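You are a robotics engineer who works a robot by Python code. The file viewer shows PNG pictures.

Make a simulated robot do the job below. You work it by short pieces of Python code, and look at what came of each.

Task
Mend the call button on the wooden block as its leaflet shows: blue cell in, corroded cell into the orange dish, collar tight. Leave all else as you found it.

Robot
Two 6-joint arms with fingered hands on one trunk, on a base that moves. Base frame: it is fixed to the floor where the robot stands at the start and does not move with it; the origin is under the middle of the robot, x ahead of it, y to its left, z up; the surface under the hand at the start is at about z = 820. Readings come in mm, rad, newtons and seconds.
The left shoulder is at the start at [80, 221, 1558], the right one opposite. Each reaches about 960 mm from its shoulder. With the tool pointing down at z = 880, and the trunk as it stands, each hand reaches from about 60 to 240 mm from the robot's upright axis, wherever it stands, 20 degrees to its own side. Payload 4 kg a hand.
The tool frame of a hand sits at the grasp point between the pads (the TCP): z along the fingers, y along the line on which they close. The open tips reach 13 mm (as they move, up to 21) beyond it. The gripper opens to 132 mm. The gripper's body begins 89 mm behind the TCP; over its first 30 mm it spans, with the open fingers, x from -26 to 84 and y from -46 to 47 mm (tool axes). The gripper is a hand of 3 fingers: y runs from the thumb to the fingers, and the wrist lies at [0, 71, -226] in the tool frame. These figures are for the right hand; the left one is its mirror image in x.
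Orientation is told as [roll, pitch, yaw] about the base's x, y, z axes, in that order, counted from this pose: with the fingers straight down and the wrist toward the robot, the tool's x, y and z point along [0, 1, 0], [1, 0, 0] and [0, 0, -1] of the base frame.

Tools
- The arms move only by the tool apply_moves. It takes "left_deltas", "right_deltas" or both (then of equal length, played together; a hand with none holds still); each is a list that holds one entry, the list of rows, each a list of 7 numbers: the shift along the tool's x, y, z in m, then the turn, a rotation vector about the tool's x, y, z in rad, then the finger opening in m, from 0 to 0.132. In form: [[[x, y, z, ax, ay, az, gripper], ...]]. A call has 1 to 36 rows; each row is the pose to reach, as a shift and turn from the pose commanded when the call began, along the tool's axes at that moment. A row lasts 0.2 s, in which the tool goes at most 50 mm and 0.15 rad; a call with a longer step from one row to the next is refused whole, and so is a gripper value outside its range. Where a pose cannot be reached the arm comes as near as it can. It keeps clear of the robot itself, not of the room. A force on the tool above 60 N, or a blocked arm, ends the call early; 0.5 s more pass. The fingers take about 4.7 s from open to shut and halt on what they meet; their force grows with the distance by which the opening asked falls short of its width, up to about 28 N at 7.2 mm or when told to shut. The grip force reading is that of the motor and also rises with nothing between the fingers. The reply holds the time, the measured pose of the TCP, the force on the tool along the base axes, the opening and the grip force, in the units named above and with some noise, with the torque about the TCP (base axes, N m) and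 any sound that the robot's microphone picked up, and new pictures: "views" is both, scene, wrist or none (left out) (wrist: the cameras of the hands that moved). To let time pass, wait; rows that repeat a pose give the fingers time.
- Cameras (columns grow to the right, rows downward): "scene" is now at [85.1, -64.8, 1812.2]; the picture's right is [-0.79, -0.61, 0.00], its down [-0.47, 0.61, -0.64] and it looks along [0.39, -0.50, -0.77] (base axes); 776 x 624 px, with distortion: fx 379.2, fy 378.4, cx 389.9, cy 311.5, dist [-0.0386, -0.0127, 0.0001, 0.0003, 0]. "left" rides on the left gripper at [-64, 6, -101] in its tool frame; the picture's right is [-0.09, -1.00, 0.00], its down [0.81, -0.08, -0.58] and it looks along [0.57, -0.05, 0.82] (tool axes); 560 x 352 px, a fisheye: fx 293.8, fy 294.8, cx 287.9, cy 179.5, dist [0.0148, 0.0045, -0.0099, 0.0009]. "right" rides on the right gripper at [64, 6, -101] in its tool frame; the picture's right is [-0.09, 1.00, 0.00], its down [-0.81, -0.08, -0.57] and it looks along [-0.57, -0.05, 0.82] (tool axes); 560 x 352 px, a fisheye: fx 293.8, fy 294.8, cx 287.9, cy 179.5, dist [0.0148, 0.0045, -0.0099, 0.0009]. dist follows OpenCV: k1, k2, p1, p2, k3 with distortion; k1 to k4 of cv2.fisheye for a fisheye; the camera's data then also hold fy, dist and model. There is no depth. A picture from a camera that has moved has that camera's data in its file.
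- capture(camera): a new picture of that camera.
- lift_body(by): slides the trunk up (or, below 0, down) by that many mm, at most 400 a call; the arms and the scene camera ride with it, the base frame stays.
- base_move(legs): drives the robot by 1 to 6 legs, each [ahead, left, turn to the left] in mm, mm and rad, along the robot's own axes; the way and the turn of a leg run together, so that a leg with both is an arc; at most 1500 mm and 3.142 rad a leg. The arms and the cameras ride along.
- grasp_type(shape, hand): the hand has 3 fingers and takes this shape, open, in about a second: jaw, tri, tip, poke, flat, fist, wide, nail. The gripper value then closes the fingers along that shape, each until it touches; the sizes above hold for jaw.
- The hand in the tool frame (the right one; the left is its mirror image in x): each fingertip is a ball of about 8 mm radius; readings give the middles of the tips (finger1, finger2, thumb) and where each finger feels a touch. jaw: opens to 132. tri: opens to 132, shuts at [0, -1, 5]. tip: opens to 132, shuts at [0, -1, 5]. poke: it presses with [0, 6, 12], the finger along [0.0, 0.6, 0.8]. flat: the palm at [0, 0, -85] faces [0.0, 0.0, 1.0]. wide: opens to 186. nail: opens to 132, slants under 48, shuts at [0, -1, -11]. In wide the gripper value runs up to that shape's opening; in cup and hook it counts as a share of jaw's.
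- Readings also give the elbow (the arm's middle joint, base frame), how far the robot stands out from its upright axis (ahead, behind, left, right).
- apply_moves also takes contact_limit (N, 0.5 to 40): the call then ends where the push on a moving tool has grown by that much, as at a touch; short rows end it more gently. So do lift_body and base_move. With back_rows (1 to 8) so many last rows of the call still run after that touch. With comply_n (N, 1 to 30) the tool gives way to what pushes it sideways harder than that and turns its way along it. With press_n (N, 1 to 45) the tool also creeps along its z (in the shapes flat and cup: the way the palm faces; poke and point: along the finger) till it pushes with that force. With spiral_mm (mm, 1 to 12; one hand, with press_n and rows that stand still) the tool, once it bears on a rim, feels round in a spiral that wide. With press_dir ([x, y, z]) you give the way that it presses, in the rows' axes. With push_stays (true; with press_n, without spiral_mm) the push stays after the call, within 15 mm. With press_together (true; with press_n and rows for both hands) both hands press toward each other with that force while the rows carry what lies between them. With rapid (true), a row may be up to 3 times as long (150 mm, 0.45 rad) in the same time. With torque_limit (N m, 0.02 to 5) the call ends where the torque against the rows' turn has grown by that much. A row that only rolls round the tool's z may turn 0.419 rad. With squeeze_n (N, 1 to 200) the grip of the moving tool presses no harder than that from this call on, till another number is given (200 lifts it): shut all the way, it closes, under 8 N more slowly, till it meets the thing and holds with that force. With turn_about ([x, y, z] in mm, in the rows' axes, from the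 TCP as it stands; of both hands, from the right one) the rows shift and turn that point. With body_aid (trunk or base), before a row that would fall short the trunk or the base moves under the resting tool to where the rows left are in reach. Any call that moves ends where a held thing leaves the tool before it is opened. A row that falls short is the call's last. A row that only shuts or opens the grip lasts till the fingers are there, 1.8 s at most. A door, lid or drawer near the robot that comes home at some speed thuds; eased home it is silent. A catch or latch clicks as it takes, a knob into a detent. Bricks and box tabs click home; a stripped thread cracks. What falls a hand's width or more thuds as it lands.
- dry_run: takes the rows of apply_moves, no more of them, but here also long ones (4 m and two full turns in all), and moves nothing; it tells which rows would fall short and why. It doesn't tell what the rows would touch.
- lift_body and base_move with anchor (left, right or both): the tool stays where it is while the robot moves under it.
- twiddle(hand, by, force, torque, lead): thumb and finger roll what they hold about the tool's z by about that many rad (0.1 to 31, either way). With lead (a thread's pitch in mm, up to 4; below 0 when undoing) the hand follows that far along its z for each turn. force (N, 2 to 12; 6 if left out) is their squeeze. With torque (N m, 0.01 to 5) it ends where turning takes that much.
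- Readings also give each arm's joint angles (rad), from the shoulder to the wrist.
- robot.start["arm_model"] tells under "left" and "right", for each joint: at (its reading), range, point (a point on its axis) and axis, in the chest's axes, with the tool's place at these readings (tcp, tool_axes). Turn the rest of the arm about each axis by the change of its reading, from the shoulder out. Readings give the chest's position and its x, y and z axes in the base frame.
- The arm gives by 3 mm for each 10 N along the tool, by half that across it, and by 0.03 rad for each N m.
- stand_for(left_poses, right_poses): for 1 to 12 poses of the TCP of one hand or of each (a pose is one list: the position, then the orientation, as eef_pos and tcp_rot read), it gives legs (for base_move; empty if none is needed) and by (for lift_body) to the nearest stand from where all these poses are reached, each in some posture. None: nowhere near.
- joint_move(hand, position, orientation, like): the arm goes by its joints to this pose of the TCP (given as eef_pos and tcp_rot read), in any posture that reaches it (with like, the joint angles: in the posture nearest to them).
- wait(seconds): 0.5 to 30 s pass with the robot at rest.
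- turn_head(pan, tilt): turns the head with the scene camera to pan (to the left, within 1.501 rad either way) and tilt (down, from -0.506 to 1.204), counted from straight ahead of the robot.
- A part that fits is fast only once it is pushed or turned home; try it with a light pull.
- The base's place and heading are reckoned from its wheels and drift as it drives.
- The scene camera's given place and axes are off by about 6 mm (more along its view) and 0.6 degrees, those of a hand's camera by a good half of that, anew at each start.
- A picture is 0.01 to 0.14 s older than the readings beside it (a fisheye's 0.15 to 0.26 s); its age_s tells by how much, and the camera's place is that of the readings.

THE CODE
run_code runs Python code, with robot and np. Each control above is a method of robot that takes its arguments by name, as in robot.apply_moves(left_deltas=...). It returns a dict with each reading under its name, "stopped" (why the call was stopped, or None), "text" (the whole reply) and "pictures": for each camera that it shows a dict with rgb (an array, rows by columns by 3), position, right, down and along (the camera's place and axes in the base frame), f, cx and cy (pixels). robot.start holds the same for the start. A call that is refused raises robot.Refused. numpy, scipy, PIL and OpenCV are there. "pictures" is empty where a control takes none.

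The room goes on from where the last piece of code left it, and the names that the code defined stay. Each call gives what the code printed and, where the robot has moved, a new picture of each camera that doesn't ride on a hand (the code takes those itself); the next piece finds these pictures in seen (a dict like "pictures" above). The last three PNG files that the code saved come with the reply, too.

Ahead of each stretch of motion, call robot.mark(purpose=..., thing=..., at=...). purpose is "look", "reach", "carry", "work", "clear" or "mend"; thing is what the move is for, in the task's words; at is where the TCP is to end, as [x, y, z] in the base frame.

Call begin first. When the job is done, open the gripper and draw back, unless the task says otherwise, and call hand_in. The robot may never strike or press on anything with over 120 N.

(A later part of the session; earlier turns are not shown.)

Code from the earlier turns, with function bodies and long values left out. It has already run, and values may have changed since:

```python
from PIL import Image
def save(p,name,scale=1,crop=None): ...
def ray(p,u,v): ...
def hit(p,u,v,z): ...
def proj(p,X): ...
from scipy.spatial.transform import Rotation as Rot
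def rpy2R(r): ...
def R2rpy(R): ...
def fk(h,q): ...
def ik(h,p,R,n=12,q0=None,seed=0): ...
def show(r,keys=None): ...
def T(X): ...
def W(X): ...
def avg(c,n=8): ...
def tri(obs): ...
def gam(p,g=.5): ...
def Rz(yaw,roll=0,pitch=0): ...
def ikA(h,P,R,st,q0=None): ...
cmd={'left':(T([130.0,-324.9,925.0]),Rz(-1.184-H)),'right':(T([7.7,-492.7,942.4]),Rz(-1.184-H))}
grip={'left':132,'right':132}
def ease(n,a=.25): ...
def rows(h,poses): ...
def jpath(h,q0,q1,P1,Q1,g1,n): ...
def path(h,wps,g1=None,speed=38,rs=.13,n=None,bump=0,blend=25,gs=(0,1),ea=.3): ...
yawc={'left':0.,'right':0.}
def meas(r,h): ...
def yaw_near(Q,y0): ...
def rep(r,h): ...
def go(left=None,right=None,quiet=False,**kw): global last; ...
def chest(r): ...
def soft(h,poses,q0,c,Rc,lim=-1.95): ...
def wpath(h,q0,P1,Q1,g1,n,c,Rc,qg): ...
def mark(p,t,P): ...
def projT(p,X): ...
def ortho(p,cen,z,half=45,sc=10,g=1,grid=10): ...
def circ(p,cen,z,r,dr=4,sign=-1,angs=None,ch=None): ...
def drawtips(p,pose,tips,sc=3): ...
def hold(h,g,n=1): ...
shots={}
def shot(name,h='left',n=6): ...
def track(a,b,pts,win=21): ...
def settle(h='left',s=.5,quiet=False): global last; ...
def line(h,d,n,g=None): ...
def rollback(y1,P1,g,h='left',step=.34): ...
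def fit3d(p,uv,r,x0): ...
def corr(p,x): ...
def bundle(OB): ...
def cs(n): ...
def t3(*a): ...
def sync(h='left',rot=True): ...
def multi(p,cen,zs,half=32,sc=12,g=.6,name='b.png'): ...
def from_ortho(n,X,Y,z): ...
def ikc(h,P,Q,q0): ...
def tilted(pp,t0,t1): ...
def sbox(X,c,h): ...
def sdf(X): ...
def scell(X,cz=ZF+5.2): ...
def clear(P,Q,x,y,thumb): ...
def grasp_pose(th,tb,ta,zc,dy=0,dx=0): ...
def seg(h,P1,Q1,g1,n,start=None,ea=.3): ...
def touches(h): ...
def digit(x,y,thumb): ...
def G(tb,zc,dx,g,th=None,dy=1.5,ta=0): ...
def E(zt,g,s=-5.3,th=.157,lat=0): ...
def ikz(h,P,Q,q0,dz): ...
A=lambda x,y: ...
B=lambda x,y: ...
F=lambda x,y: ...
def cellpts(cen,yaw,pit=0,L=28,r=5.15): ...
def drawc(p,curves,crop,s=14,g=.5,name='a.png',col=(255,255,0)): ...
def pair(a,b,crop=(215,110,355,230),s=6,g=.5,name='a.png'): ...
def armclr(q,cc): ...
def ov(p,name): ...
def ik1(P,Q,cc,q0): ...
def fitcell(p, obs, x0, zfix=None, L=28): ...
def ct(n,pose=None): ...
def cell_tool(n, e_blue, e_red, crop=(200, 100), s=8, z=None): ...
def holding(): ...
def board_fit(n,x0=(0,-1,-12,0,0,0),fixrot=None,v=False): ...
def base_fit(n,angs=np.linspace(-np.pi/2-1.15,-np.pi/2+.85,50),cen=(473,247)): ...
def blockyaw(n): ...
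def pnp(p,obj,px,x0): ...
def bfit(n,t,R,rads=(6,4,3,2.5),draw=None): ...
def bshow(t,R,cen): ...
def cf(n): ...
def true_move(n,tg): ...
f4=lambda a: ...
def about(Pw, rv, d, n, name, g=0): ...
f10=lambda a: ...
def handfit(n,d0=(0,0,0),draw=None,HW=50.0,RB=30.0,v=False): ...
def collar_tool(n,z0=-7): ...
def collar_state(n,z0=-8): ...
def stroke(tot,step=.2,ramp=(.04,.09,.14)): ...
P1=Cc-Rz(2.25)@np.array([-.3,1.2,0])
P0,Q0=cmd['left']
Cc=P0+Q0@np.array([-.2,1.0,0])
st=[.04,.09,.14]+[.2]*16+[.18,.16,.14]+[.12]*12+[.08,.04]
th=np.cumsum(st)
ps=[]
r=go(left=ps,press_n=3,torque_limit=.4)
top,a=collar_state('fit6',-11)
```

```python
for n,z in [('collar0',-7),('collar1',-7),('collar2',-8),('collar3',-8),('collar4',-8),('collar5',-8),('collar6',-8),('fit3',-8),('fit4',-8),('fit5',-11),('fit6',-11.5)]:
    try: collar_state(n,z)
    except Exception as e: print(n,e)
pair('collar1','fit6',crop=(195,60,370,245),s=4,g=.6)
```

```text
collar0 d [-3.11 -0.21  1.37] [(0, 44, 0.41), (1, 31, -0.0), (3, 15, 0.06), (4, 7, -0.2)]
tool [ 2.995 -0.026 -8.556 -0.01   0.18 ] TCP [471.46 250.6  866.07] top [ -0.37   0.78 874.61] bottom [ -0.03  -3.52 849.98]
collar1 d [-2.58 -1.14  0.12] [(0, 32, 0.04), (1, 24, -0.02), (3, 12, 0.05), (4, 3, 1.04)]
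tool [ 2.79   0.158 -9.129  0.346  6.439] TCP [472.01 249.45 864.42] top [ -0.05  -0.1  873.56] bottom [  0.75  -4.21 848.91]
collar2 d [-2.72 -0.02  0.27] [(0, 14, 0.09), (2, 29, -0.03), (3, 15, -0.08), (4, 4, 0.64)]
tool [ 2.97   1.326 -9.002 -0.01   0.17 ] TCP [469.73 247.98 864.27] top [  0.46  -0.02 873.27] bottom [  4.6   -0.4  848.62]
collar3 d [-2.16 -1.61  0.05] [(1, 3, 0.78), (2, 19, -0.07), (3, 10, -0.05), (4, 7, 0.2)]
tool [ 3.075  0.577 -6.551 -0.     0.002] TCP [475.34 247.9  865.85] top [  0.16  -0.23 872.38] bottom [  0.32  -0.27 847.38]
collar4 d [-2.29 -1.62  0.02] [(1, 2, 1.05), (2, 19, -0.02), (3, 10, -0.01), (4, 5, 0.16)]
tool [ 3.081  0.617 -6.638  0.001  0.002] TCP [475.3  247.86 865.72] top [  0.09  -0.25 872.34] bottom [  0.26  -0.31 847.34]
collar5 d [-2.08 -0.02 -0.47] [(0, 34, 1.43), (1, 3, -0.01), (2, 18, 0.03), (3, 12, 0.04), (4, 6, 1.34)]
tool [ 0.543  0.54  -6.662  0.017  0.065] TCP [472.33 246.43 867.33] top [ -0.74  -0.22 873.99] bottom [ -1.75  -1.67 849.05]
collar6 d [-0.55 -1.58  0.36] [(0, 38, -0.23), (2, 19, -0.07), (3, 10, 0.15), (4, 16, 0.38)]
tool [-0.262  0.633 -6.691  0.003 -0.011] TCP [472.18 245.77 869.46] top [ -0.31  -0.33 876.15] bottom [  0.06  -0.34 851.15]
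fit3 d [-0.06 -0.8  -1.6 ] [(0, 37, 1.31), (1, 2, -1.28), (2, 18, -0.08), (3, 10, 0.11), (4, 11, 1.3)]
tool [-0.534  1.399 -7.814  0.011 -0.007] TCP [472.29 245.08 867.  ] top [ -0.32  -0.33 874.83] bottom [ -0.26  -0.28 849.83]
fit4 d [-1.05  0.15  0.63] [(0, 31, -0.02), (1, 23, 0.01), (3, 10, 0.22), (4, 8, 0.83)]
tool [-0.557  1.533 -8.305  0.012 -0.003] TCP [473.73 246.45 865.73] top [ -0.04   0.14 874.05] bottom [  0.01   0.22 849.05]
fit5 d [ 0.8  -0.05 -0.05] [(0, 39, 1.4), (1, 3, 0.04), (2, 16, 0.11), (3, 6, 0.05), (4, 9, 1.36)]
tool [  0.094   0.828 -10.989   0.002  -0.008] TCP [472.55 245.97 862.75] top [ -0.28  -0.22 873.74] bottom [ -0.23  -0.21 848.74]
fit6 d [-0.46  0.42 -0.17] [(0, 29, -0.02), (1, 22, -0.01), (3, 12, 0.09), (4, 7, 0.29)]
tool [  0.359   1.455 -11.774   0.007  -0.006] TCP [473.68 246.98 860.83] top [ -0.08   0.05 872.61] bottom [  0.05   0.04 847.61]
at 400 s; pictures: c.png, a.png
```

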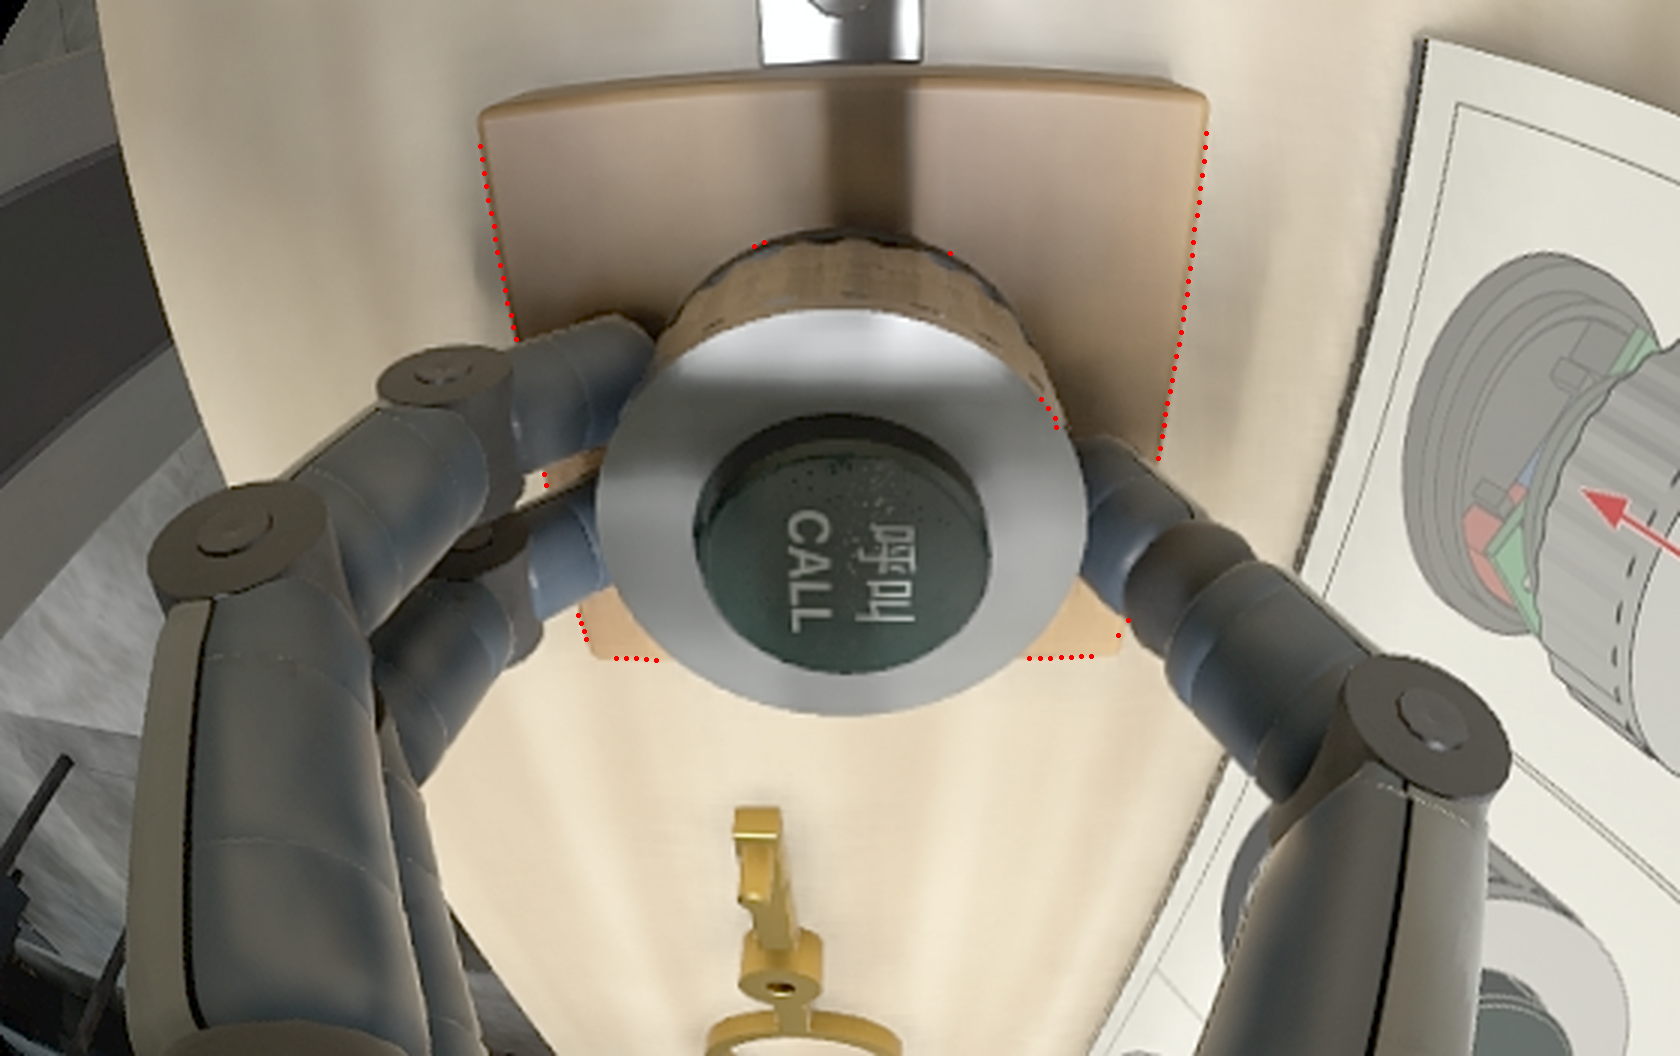

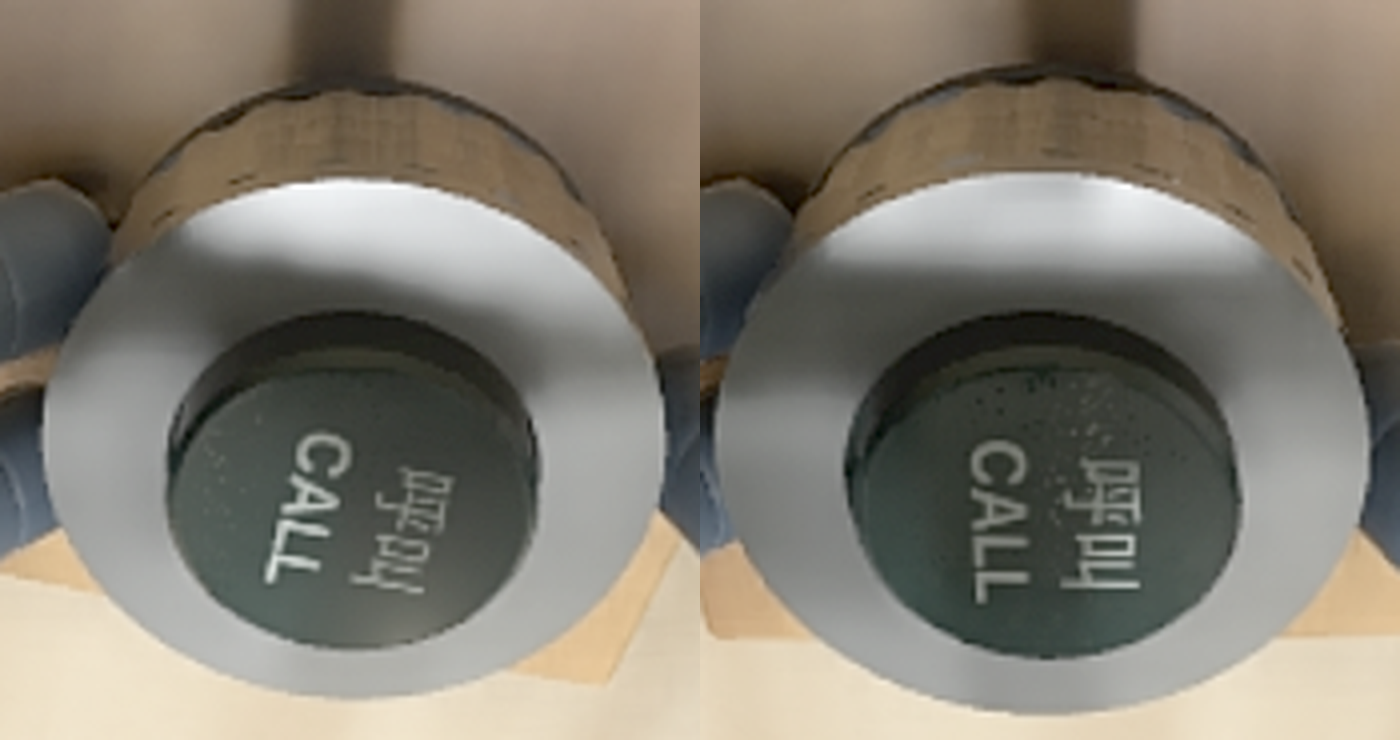

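```python
Cc=np.array([472.6,247.1,862.5])
P1=Cc-Rz(2.25)@np.array([-.1,1.2,0])
mark('work','collar',P1)
r=go(left=hold('left',70,1),quiet=True)
r=go(left=rollback(2.25,P1,70),quiet=True)
r=go(left=hold('left',45,2))
P0,Q0=cmd['left']
st=[.04,.09]+[.15]*32+[.09,.04]
th=np.cumsum(st); print(len(th),th[-1])
ps=[]
for t in th:
    Rr=Rot.from_rotvec([0,0,-t]).as_matrix(); ps.append((Cc+Rr@(P0-Cc),Rr@Q0,45))
mark('work','collar',ps[-1][0]+[0,0,-1.5])
r=go(left=ps,press_n=3,torque_limit=.35)
print(r['text'])
settle('left'); shot('fit7'); top,a=collar_state('fit7',-11); print(a,cmd['left'][0],yawc['left'])
pair('collar1','fit7',crop=(195,60,370,245),s=4,g=.6)
```

```text
left t 407.9 P [472.5 245.  859.7] rpy [-0.001 -0.008  2.248] F [ 0.1 -0.2 -0.4] M [0.09 0.11 0.02] gap 51.2 gf 24.5 stop None
    left_mean force : [-0.13, -0.22, -0.04]
    left_touch : [[-10.2, 29.5, 5.1], [8.7, 28.7, 4.9], [1.1, -28.0, 2.9]]
    right_mean force : [0.05, 0.0, -0.05]
    left joints allow a turn about the tool's z of : [5.934, -0.175]
36 5.0600000000000005
left t 415.6 P [473.5 246.4 859.2] rpy [-0.003 -0.005 -2.669] F [ 0.3 -1.1  0.9] M [-0.03  0.05  0.31] gap 51.4 gf 25.6 stop stopped in row 35 (left hand): the torque grew by the amount asked; the commanded pose is now the measured one
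    left_touch : [[-10.5, 27.9, 5.1], [10.6, 28.4, 4.8], [1.2, -29.2, 3.4]]
    left joints allow a turn about the tool's z of : [1.047, -5.061]
    stopped in row 35 (left hand) : the torque grew by the amount asked; the commanded pose is now the measured one
t: 415.6
left_eef_pos: [406.8, -345.6, 859.2]
left_tcp_rot: [-0.003, -0.005, 2.43]
left_wrist_force: [-0.9, -0.7, 0.9]
left_ft_torque: [0.03, 0.05, 0.31]
left_finger_gap: 51.4
left_finger_force: 25.6
left_shape: jaw
left_fingertips: [[-11.6, 33.4, 5.3], [12.0, 33.2, 5.0], [-0.2, -33.7, 3.7]]
left_touch: [[-10.5, 27.9, 5.1], [10.6, 28.4, 4.8], [1.2, -29.2, 3.4]]
left_joint angles: [-0.869, -0.103, 0.0, 1.422, -0.721, -1.229, -1.59]
left_elbow: [500.4, -12.0, 1207.9]
right_eef_pos: [-69.4, -608.8, 1164.8]
right_tcp_rot: [0.014, -0.061, 0.721]
right_wrist_force: [1.5, 0.4, -0.2]
right_ft_torque: [0.01, 0.02, 0.03]
right_finger_gap: 31.8
right_finger_force: 0.1
right_shape: nail
right_fingertips: [[11.5, 23.3, -10.5], [-11.6, 23.1, -11.6], [0.5, -24.9, -12.6]]
right_joint angles: [0.689, 0.185, 0.0, 2.021, -0.33, -1.641, -2.71]
right_elbow: [59.5, -283.7, 1223.0]
left joints allow a turn about the tool's z of: [1.047, -5.061]
trunk travel left (down, up): [-836.0, 4.0]
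robot x, y, heading: [263.8, -24.8, -1.174]
stands out: [463.0, 290.0, 320.0, 616.0]
chest position: [265.6, -26.1, 1584.6]
chest axes: [[0.3861, -0.9224, -0.0016], [0.9224, 0.3861, 0.0013], [-0.0006, -0.0019, 1.0]]
head pan, tilt: [0.12, 0.922]
stopped in row 35 (left hand): the torque grew by the amount asked; the commanded pose is now the measured one
rest left [473.5 246.4 859.2] [-0.003 -0.005 -2.669] Fm [ 1.  -1.4  1.9] M [-0.01  0.05  0.36] gap 51.4 gf 25.7 [[-11.6, 33.4, 5.3], [12.0, 33.2, 5.0], [-0.2, -33.7, 3.7]] [('left_touch', [[-10.0, 28.1, 5.2], [10.4, 28.8, 5.0], [0.6, -28.9, 3.5]])]
fit7 d [-0.01  0.99 -0.46] [(0, 18, -0.1), (1, 27, -0.05), (3, 2, 0.62), (4, 6, 0.8)]
tool [ -0.373   1.148 -12.671   0.005  -0.001] TCP [473.51 247.36 858.74] top [  0.09   0.37 871.42] bottom [  0.04   0.46 846.42]
[-0.002  0.004 -1.   ] [473.522 246.378 859.2  ] -2.669185307179586
at 416 s; pictures: scene, c.png, a.png
```

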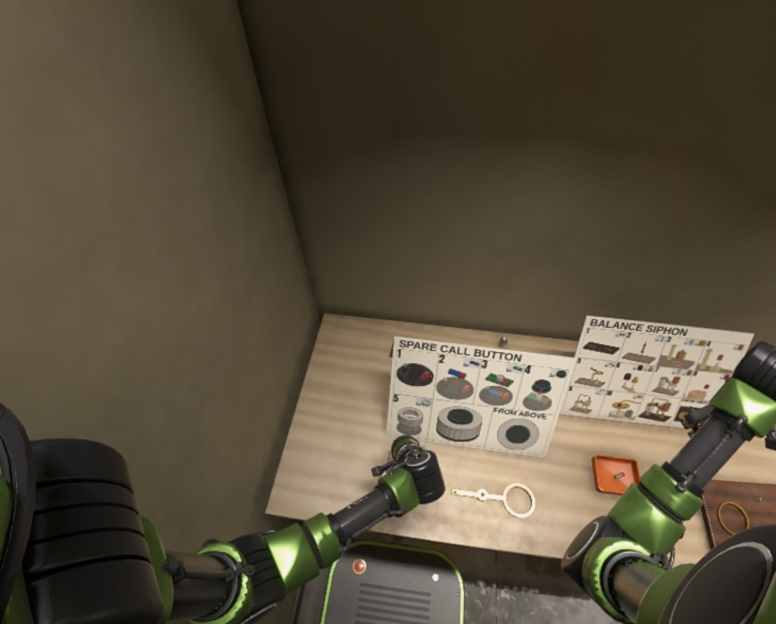

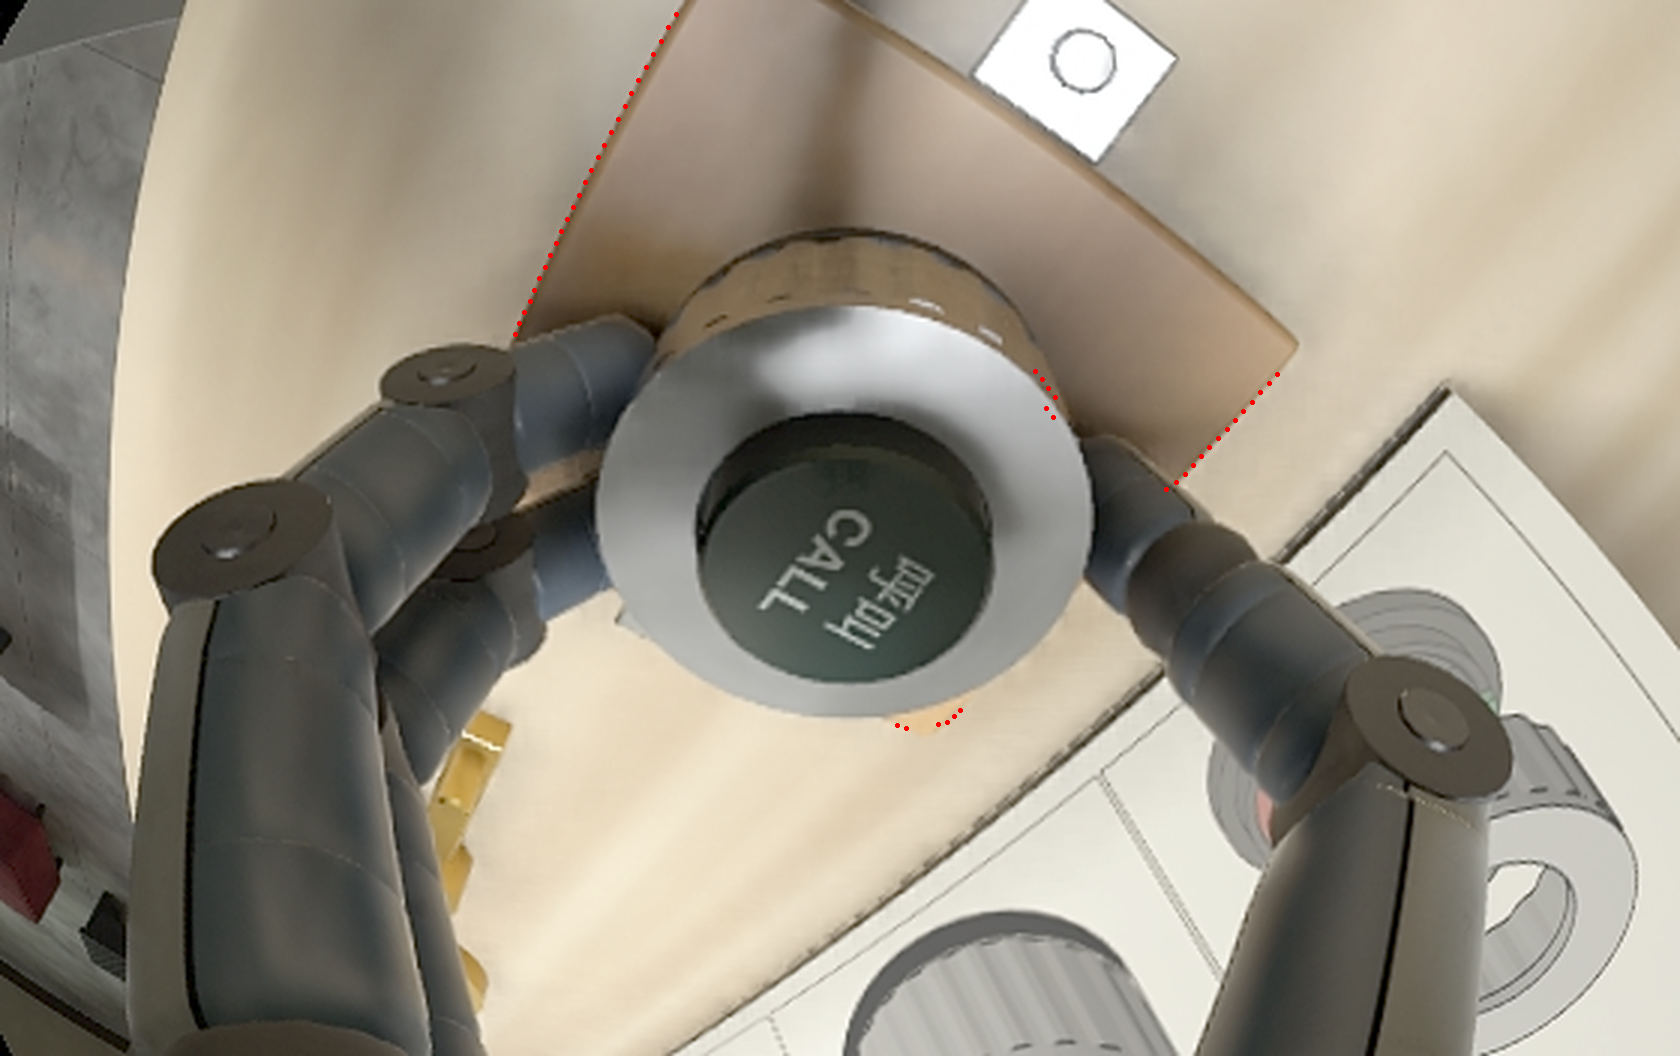

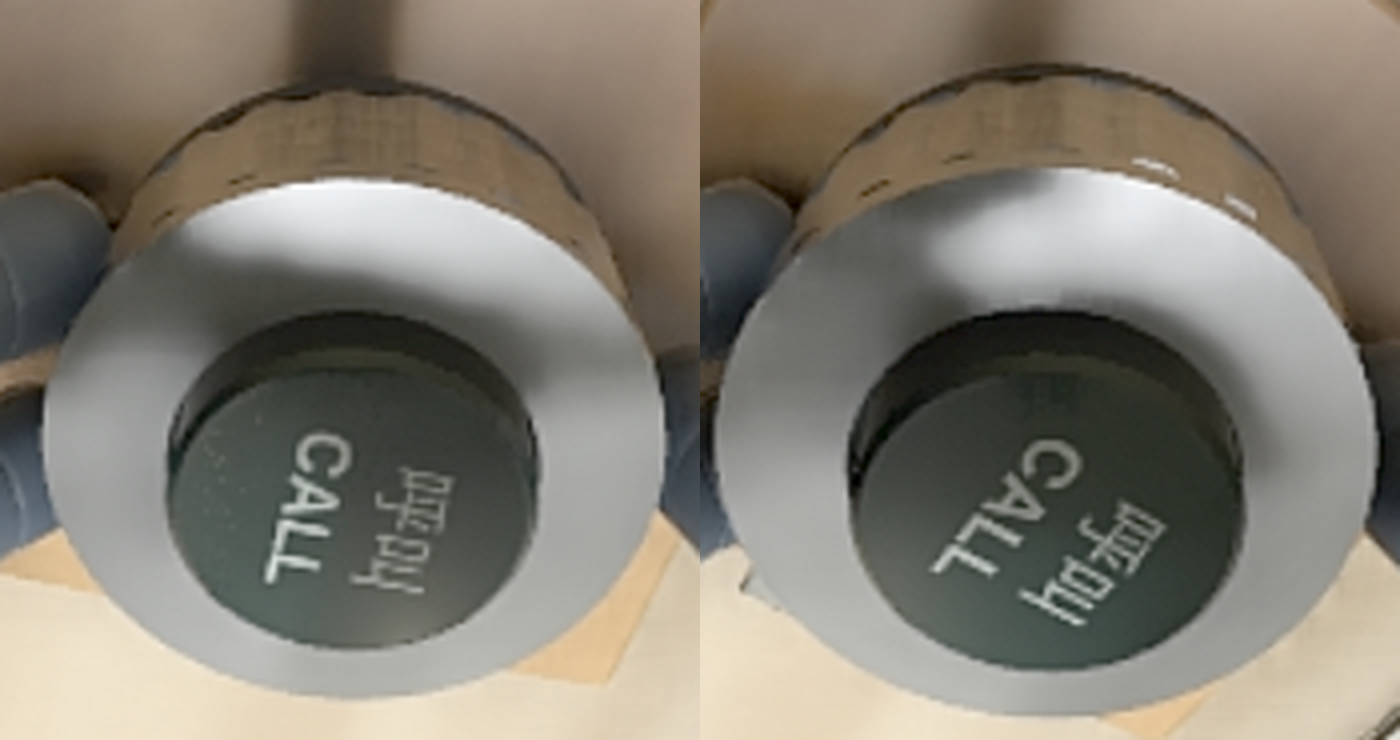

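```python
P0,Q0=cmd['left']; Cc=P0+Q0@np.array([-.3,1.15,0])
ps=[]
for t in np.arange(1,11)*.02:
    Rr=Rot.from_rotvec([0,0,-t]).as_matrix(); ps.append((Cc+Rr@(P0-Cc),Rr@Q0,45))
mark('work','collar',ps[-1][0])
r=go(left=ps,torque_limit=.2)
print([l for l in r['text'].split('\n') if 'sound' in l or 'hear' in l or 'crack' in l or 'click' in l])
settle('left'); shot('fit8'); top,a=collar_state('fit8',-12.5); print(a,cmd['left'][0],yawc['left'])
pair('fit7','fit8',crop=(195,60,370,245),s=4,g=.6)
```

```text
left t 417.2 P [473.4 246.4 859.1] rpy [-0.006 -0.006 -2.676] F [ 0.9 -0.2  1.5] M [-0.04 -0.03  0.42] gap 51.4 gf 25.4 stop stopped in row 4 (left hand): the torque grew by the amount asked; the commanded pose is now the measured one
    left_touch : [[-9.9, 28.2, 5.4], [10.3, 28.6, 4.8], [0.8, -28.9, 3.0]]
    left joints allow a turn about the tool's z of : [1.047, -5.061]
    stopped in row 4 (left hand) : the torque grew by the amount asked; the commanded pose is now the measured one
[]
rest left [473.4 246.3 859.1] [-0.005 -0.006 -2.68 ] Fm [ 1.  -0.5  1.8] M [-0.01 -0.01  0.44] gap 51.4 gf 25.6 [[-11.6, 33.4, 5.3], [12.0, 33.2, 5.0], [-0.2, -33.7, 3.7]] [('left_touch', [[-9.4, 28.3, 4.9], [10.4, 28.5, 4.9], [0.9, -30.0, 3.1]])]
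fit8 d [-0.01  2.09 -0.44] [(0, 18, 0.0), (1, 26, -0.02), (3, 3, 1.76), (4, 6, 0.12)]
tool [ -0.353   1.115 -12.647   0.008   0.003] TCP [473.39 248.41 858.66] top [  0.03   1.41 871.32] bottom [  0.05   1.48 846.32]
[ 0.001  0.003 -1.   ] [473.43  246.416 859.1  ] -2.676185307179586
at 418 s; pictures: scene, c.png, a.png
```

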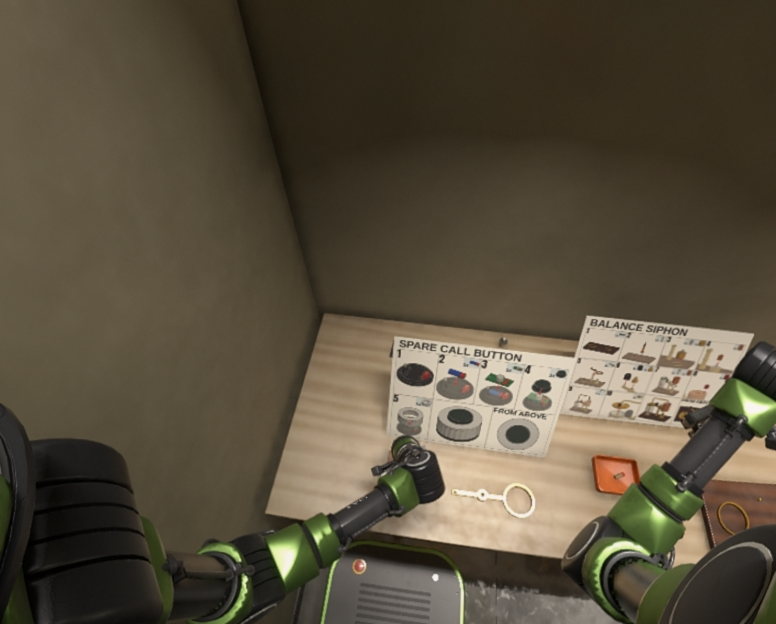

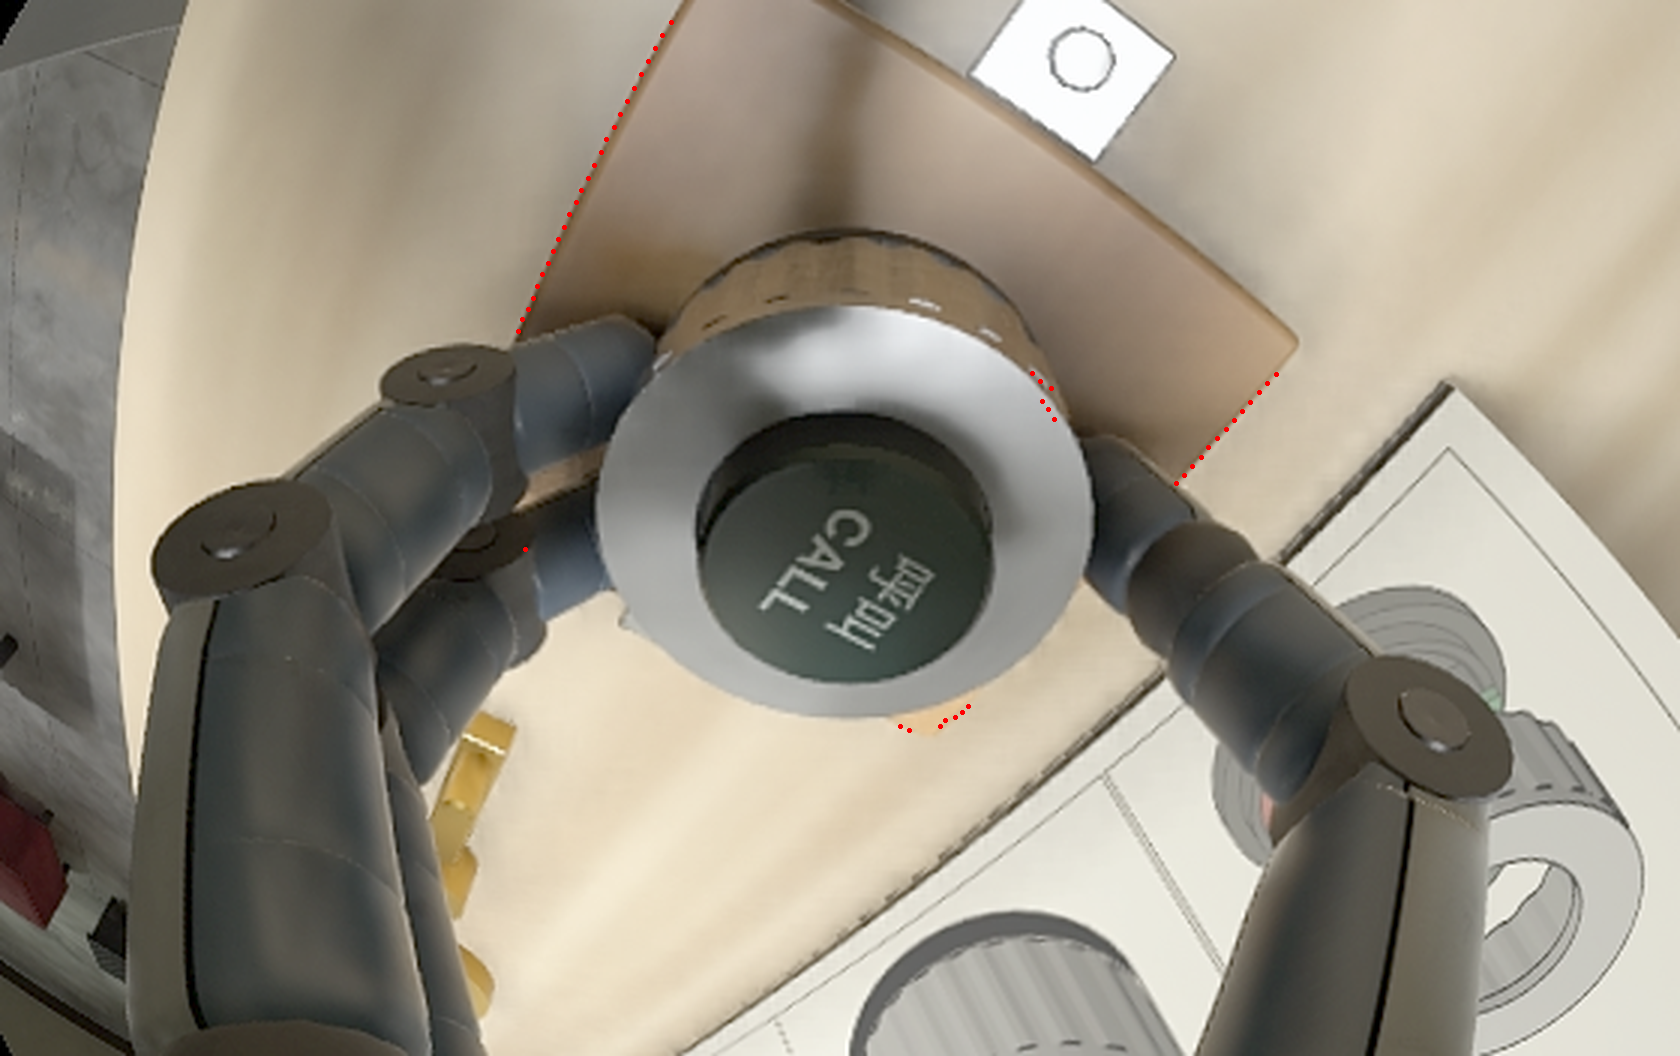

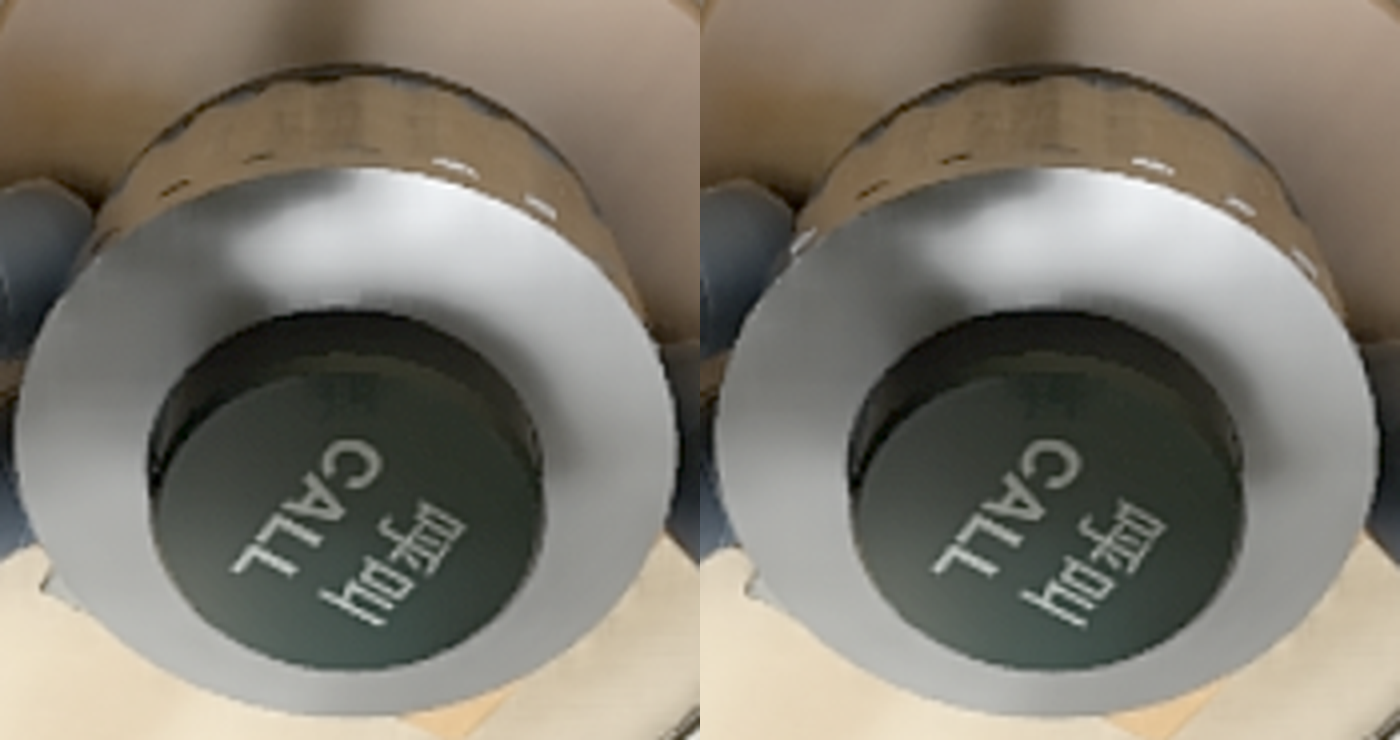

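```python
P0,Q0=cmd['left']; y=yawc['left']
g_save=grip['left']; grip['left']=76
ps=path('left',[(P0+[0,0,55],y),(P0+[-70,40,135],y)],g1=76,speed=30)
grip['left']=g_save
d=robot.dry_run(left_deltas=rows('left',ps)); print(len(ps),d['text'][:900])
```

```text
8 every row is in reach
left fingertips at the last pose, as now bent (base frame): [[403.0, -234.0, 988.0], [387.0, -252.0, 988.0], [445.0, -288.0, 990.0]]
at 418 s; pictures: scene
```

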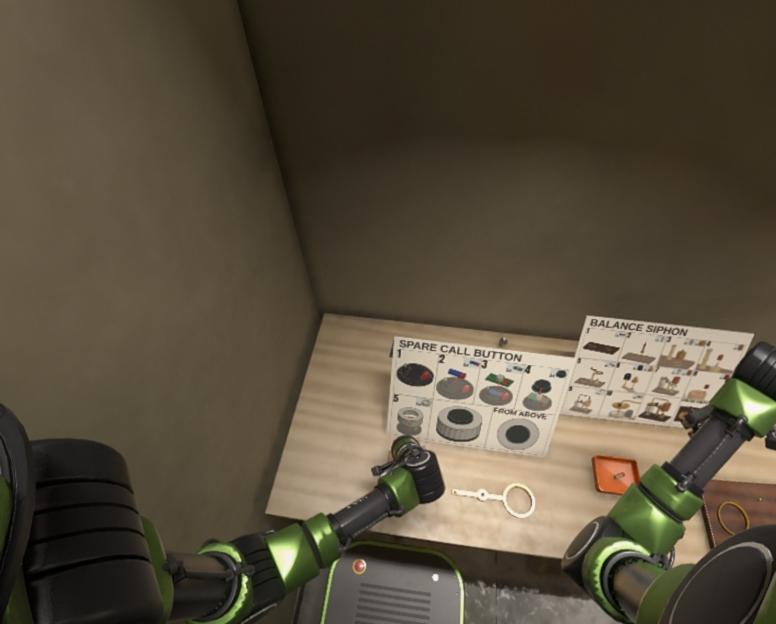

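```python
mark('clear','collar',ps[-1][0])
r=go(left=hold('left',76,1)+ps)
settle('left'); shot('end0'); 
Image.fromarray(gam(shots['end0'],.7)['rgb']).resize((1400,880),Image.LANCZOS).save('a.png')
sc=avg('scene')
Image.fromarray(np.asarray(sc['rgb']).astype(np.uint8)).crop((340,310,776,600)).resize((1526,1015),Image.LANCZOS).save('b.png')
pr=avg('right')
Image.fromarray(np.asarray(pr['rgb']).astype(np.uint8)).resize((1400,880),Image.LANCZOS).save('c.png')
```

```text
left t 421.1 P [403.6 285.1 995.1] rpy [ 0.005  0.    -2.692] F [ 0.3  0.1 -0.4] M [0.   0.   0.01] gap 75.4 gf 0.0 stop None
    left joints allow a turn about the tool's z of : [1.047, -0.698]
    the left forearm leant on something, up to 10 N : 
rest left [403.5 285.3 995.1] [ 0.003 -0.002 -2.692] Fm [0.3 0.  0.2] M [ 0.04 -0.01 -0.02] gap 75.4 gf 0.1 [[-11.7, 46.3, 4.9], [11.8, 45.8, 5.2], [0.7, -47.2, 4.4]] []
at 422 s; pictures: scene, a.png, b.png, c.png
```

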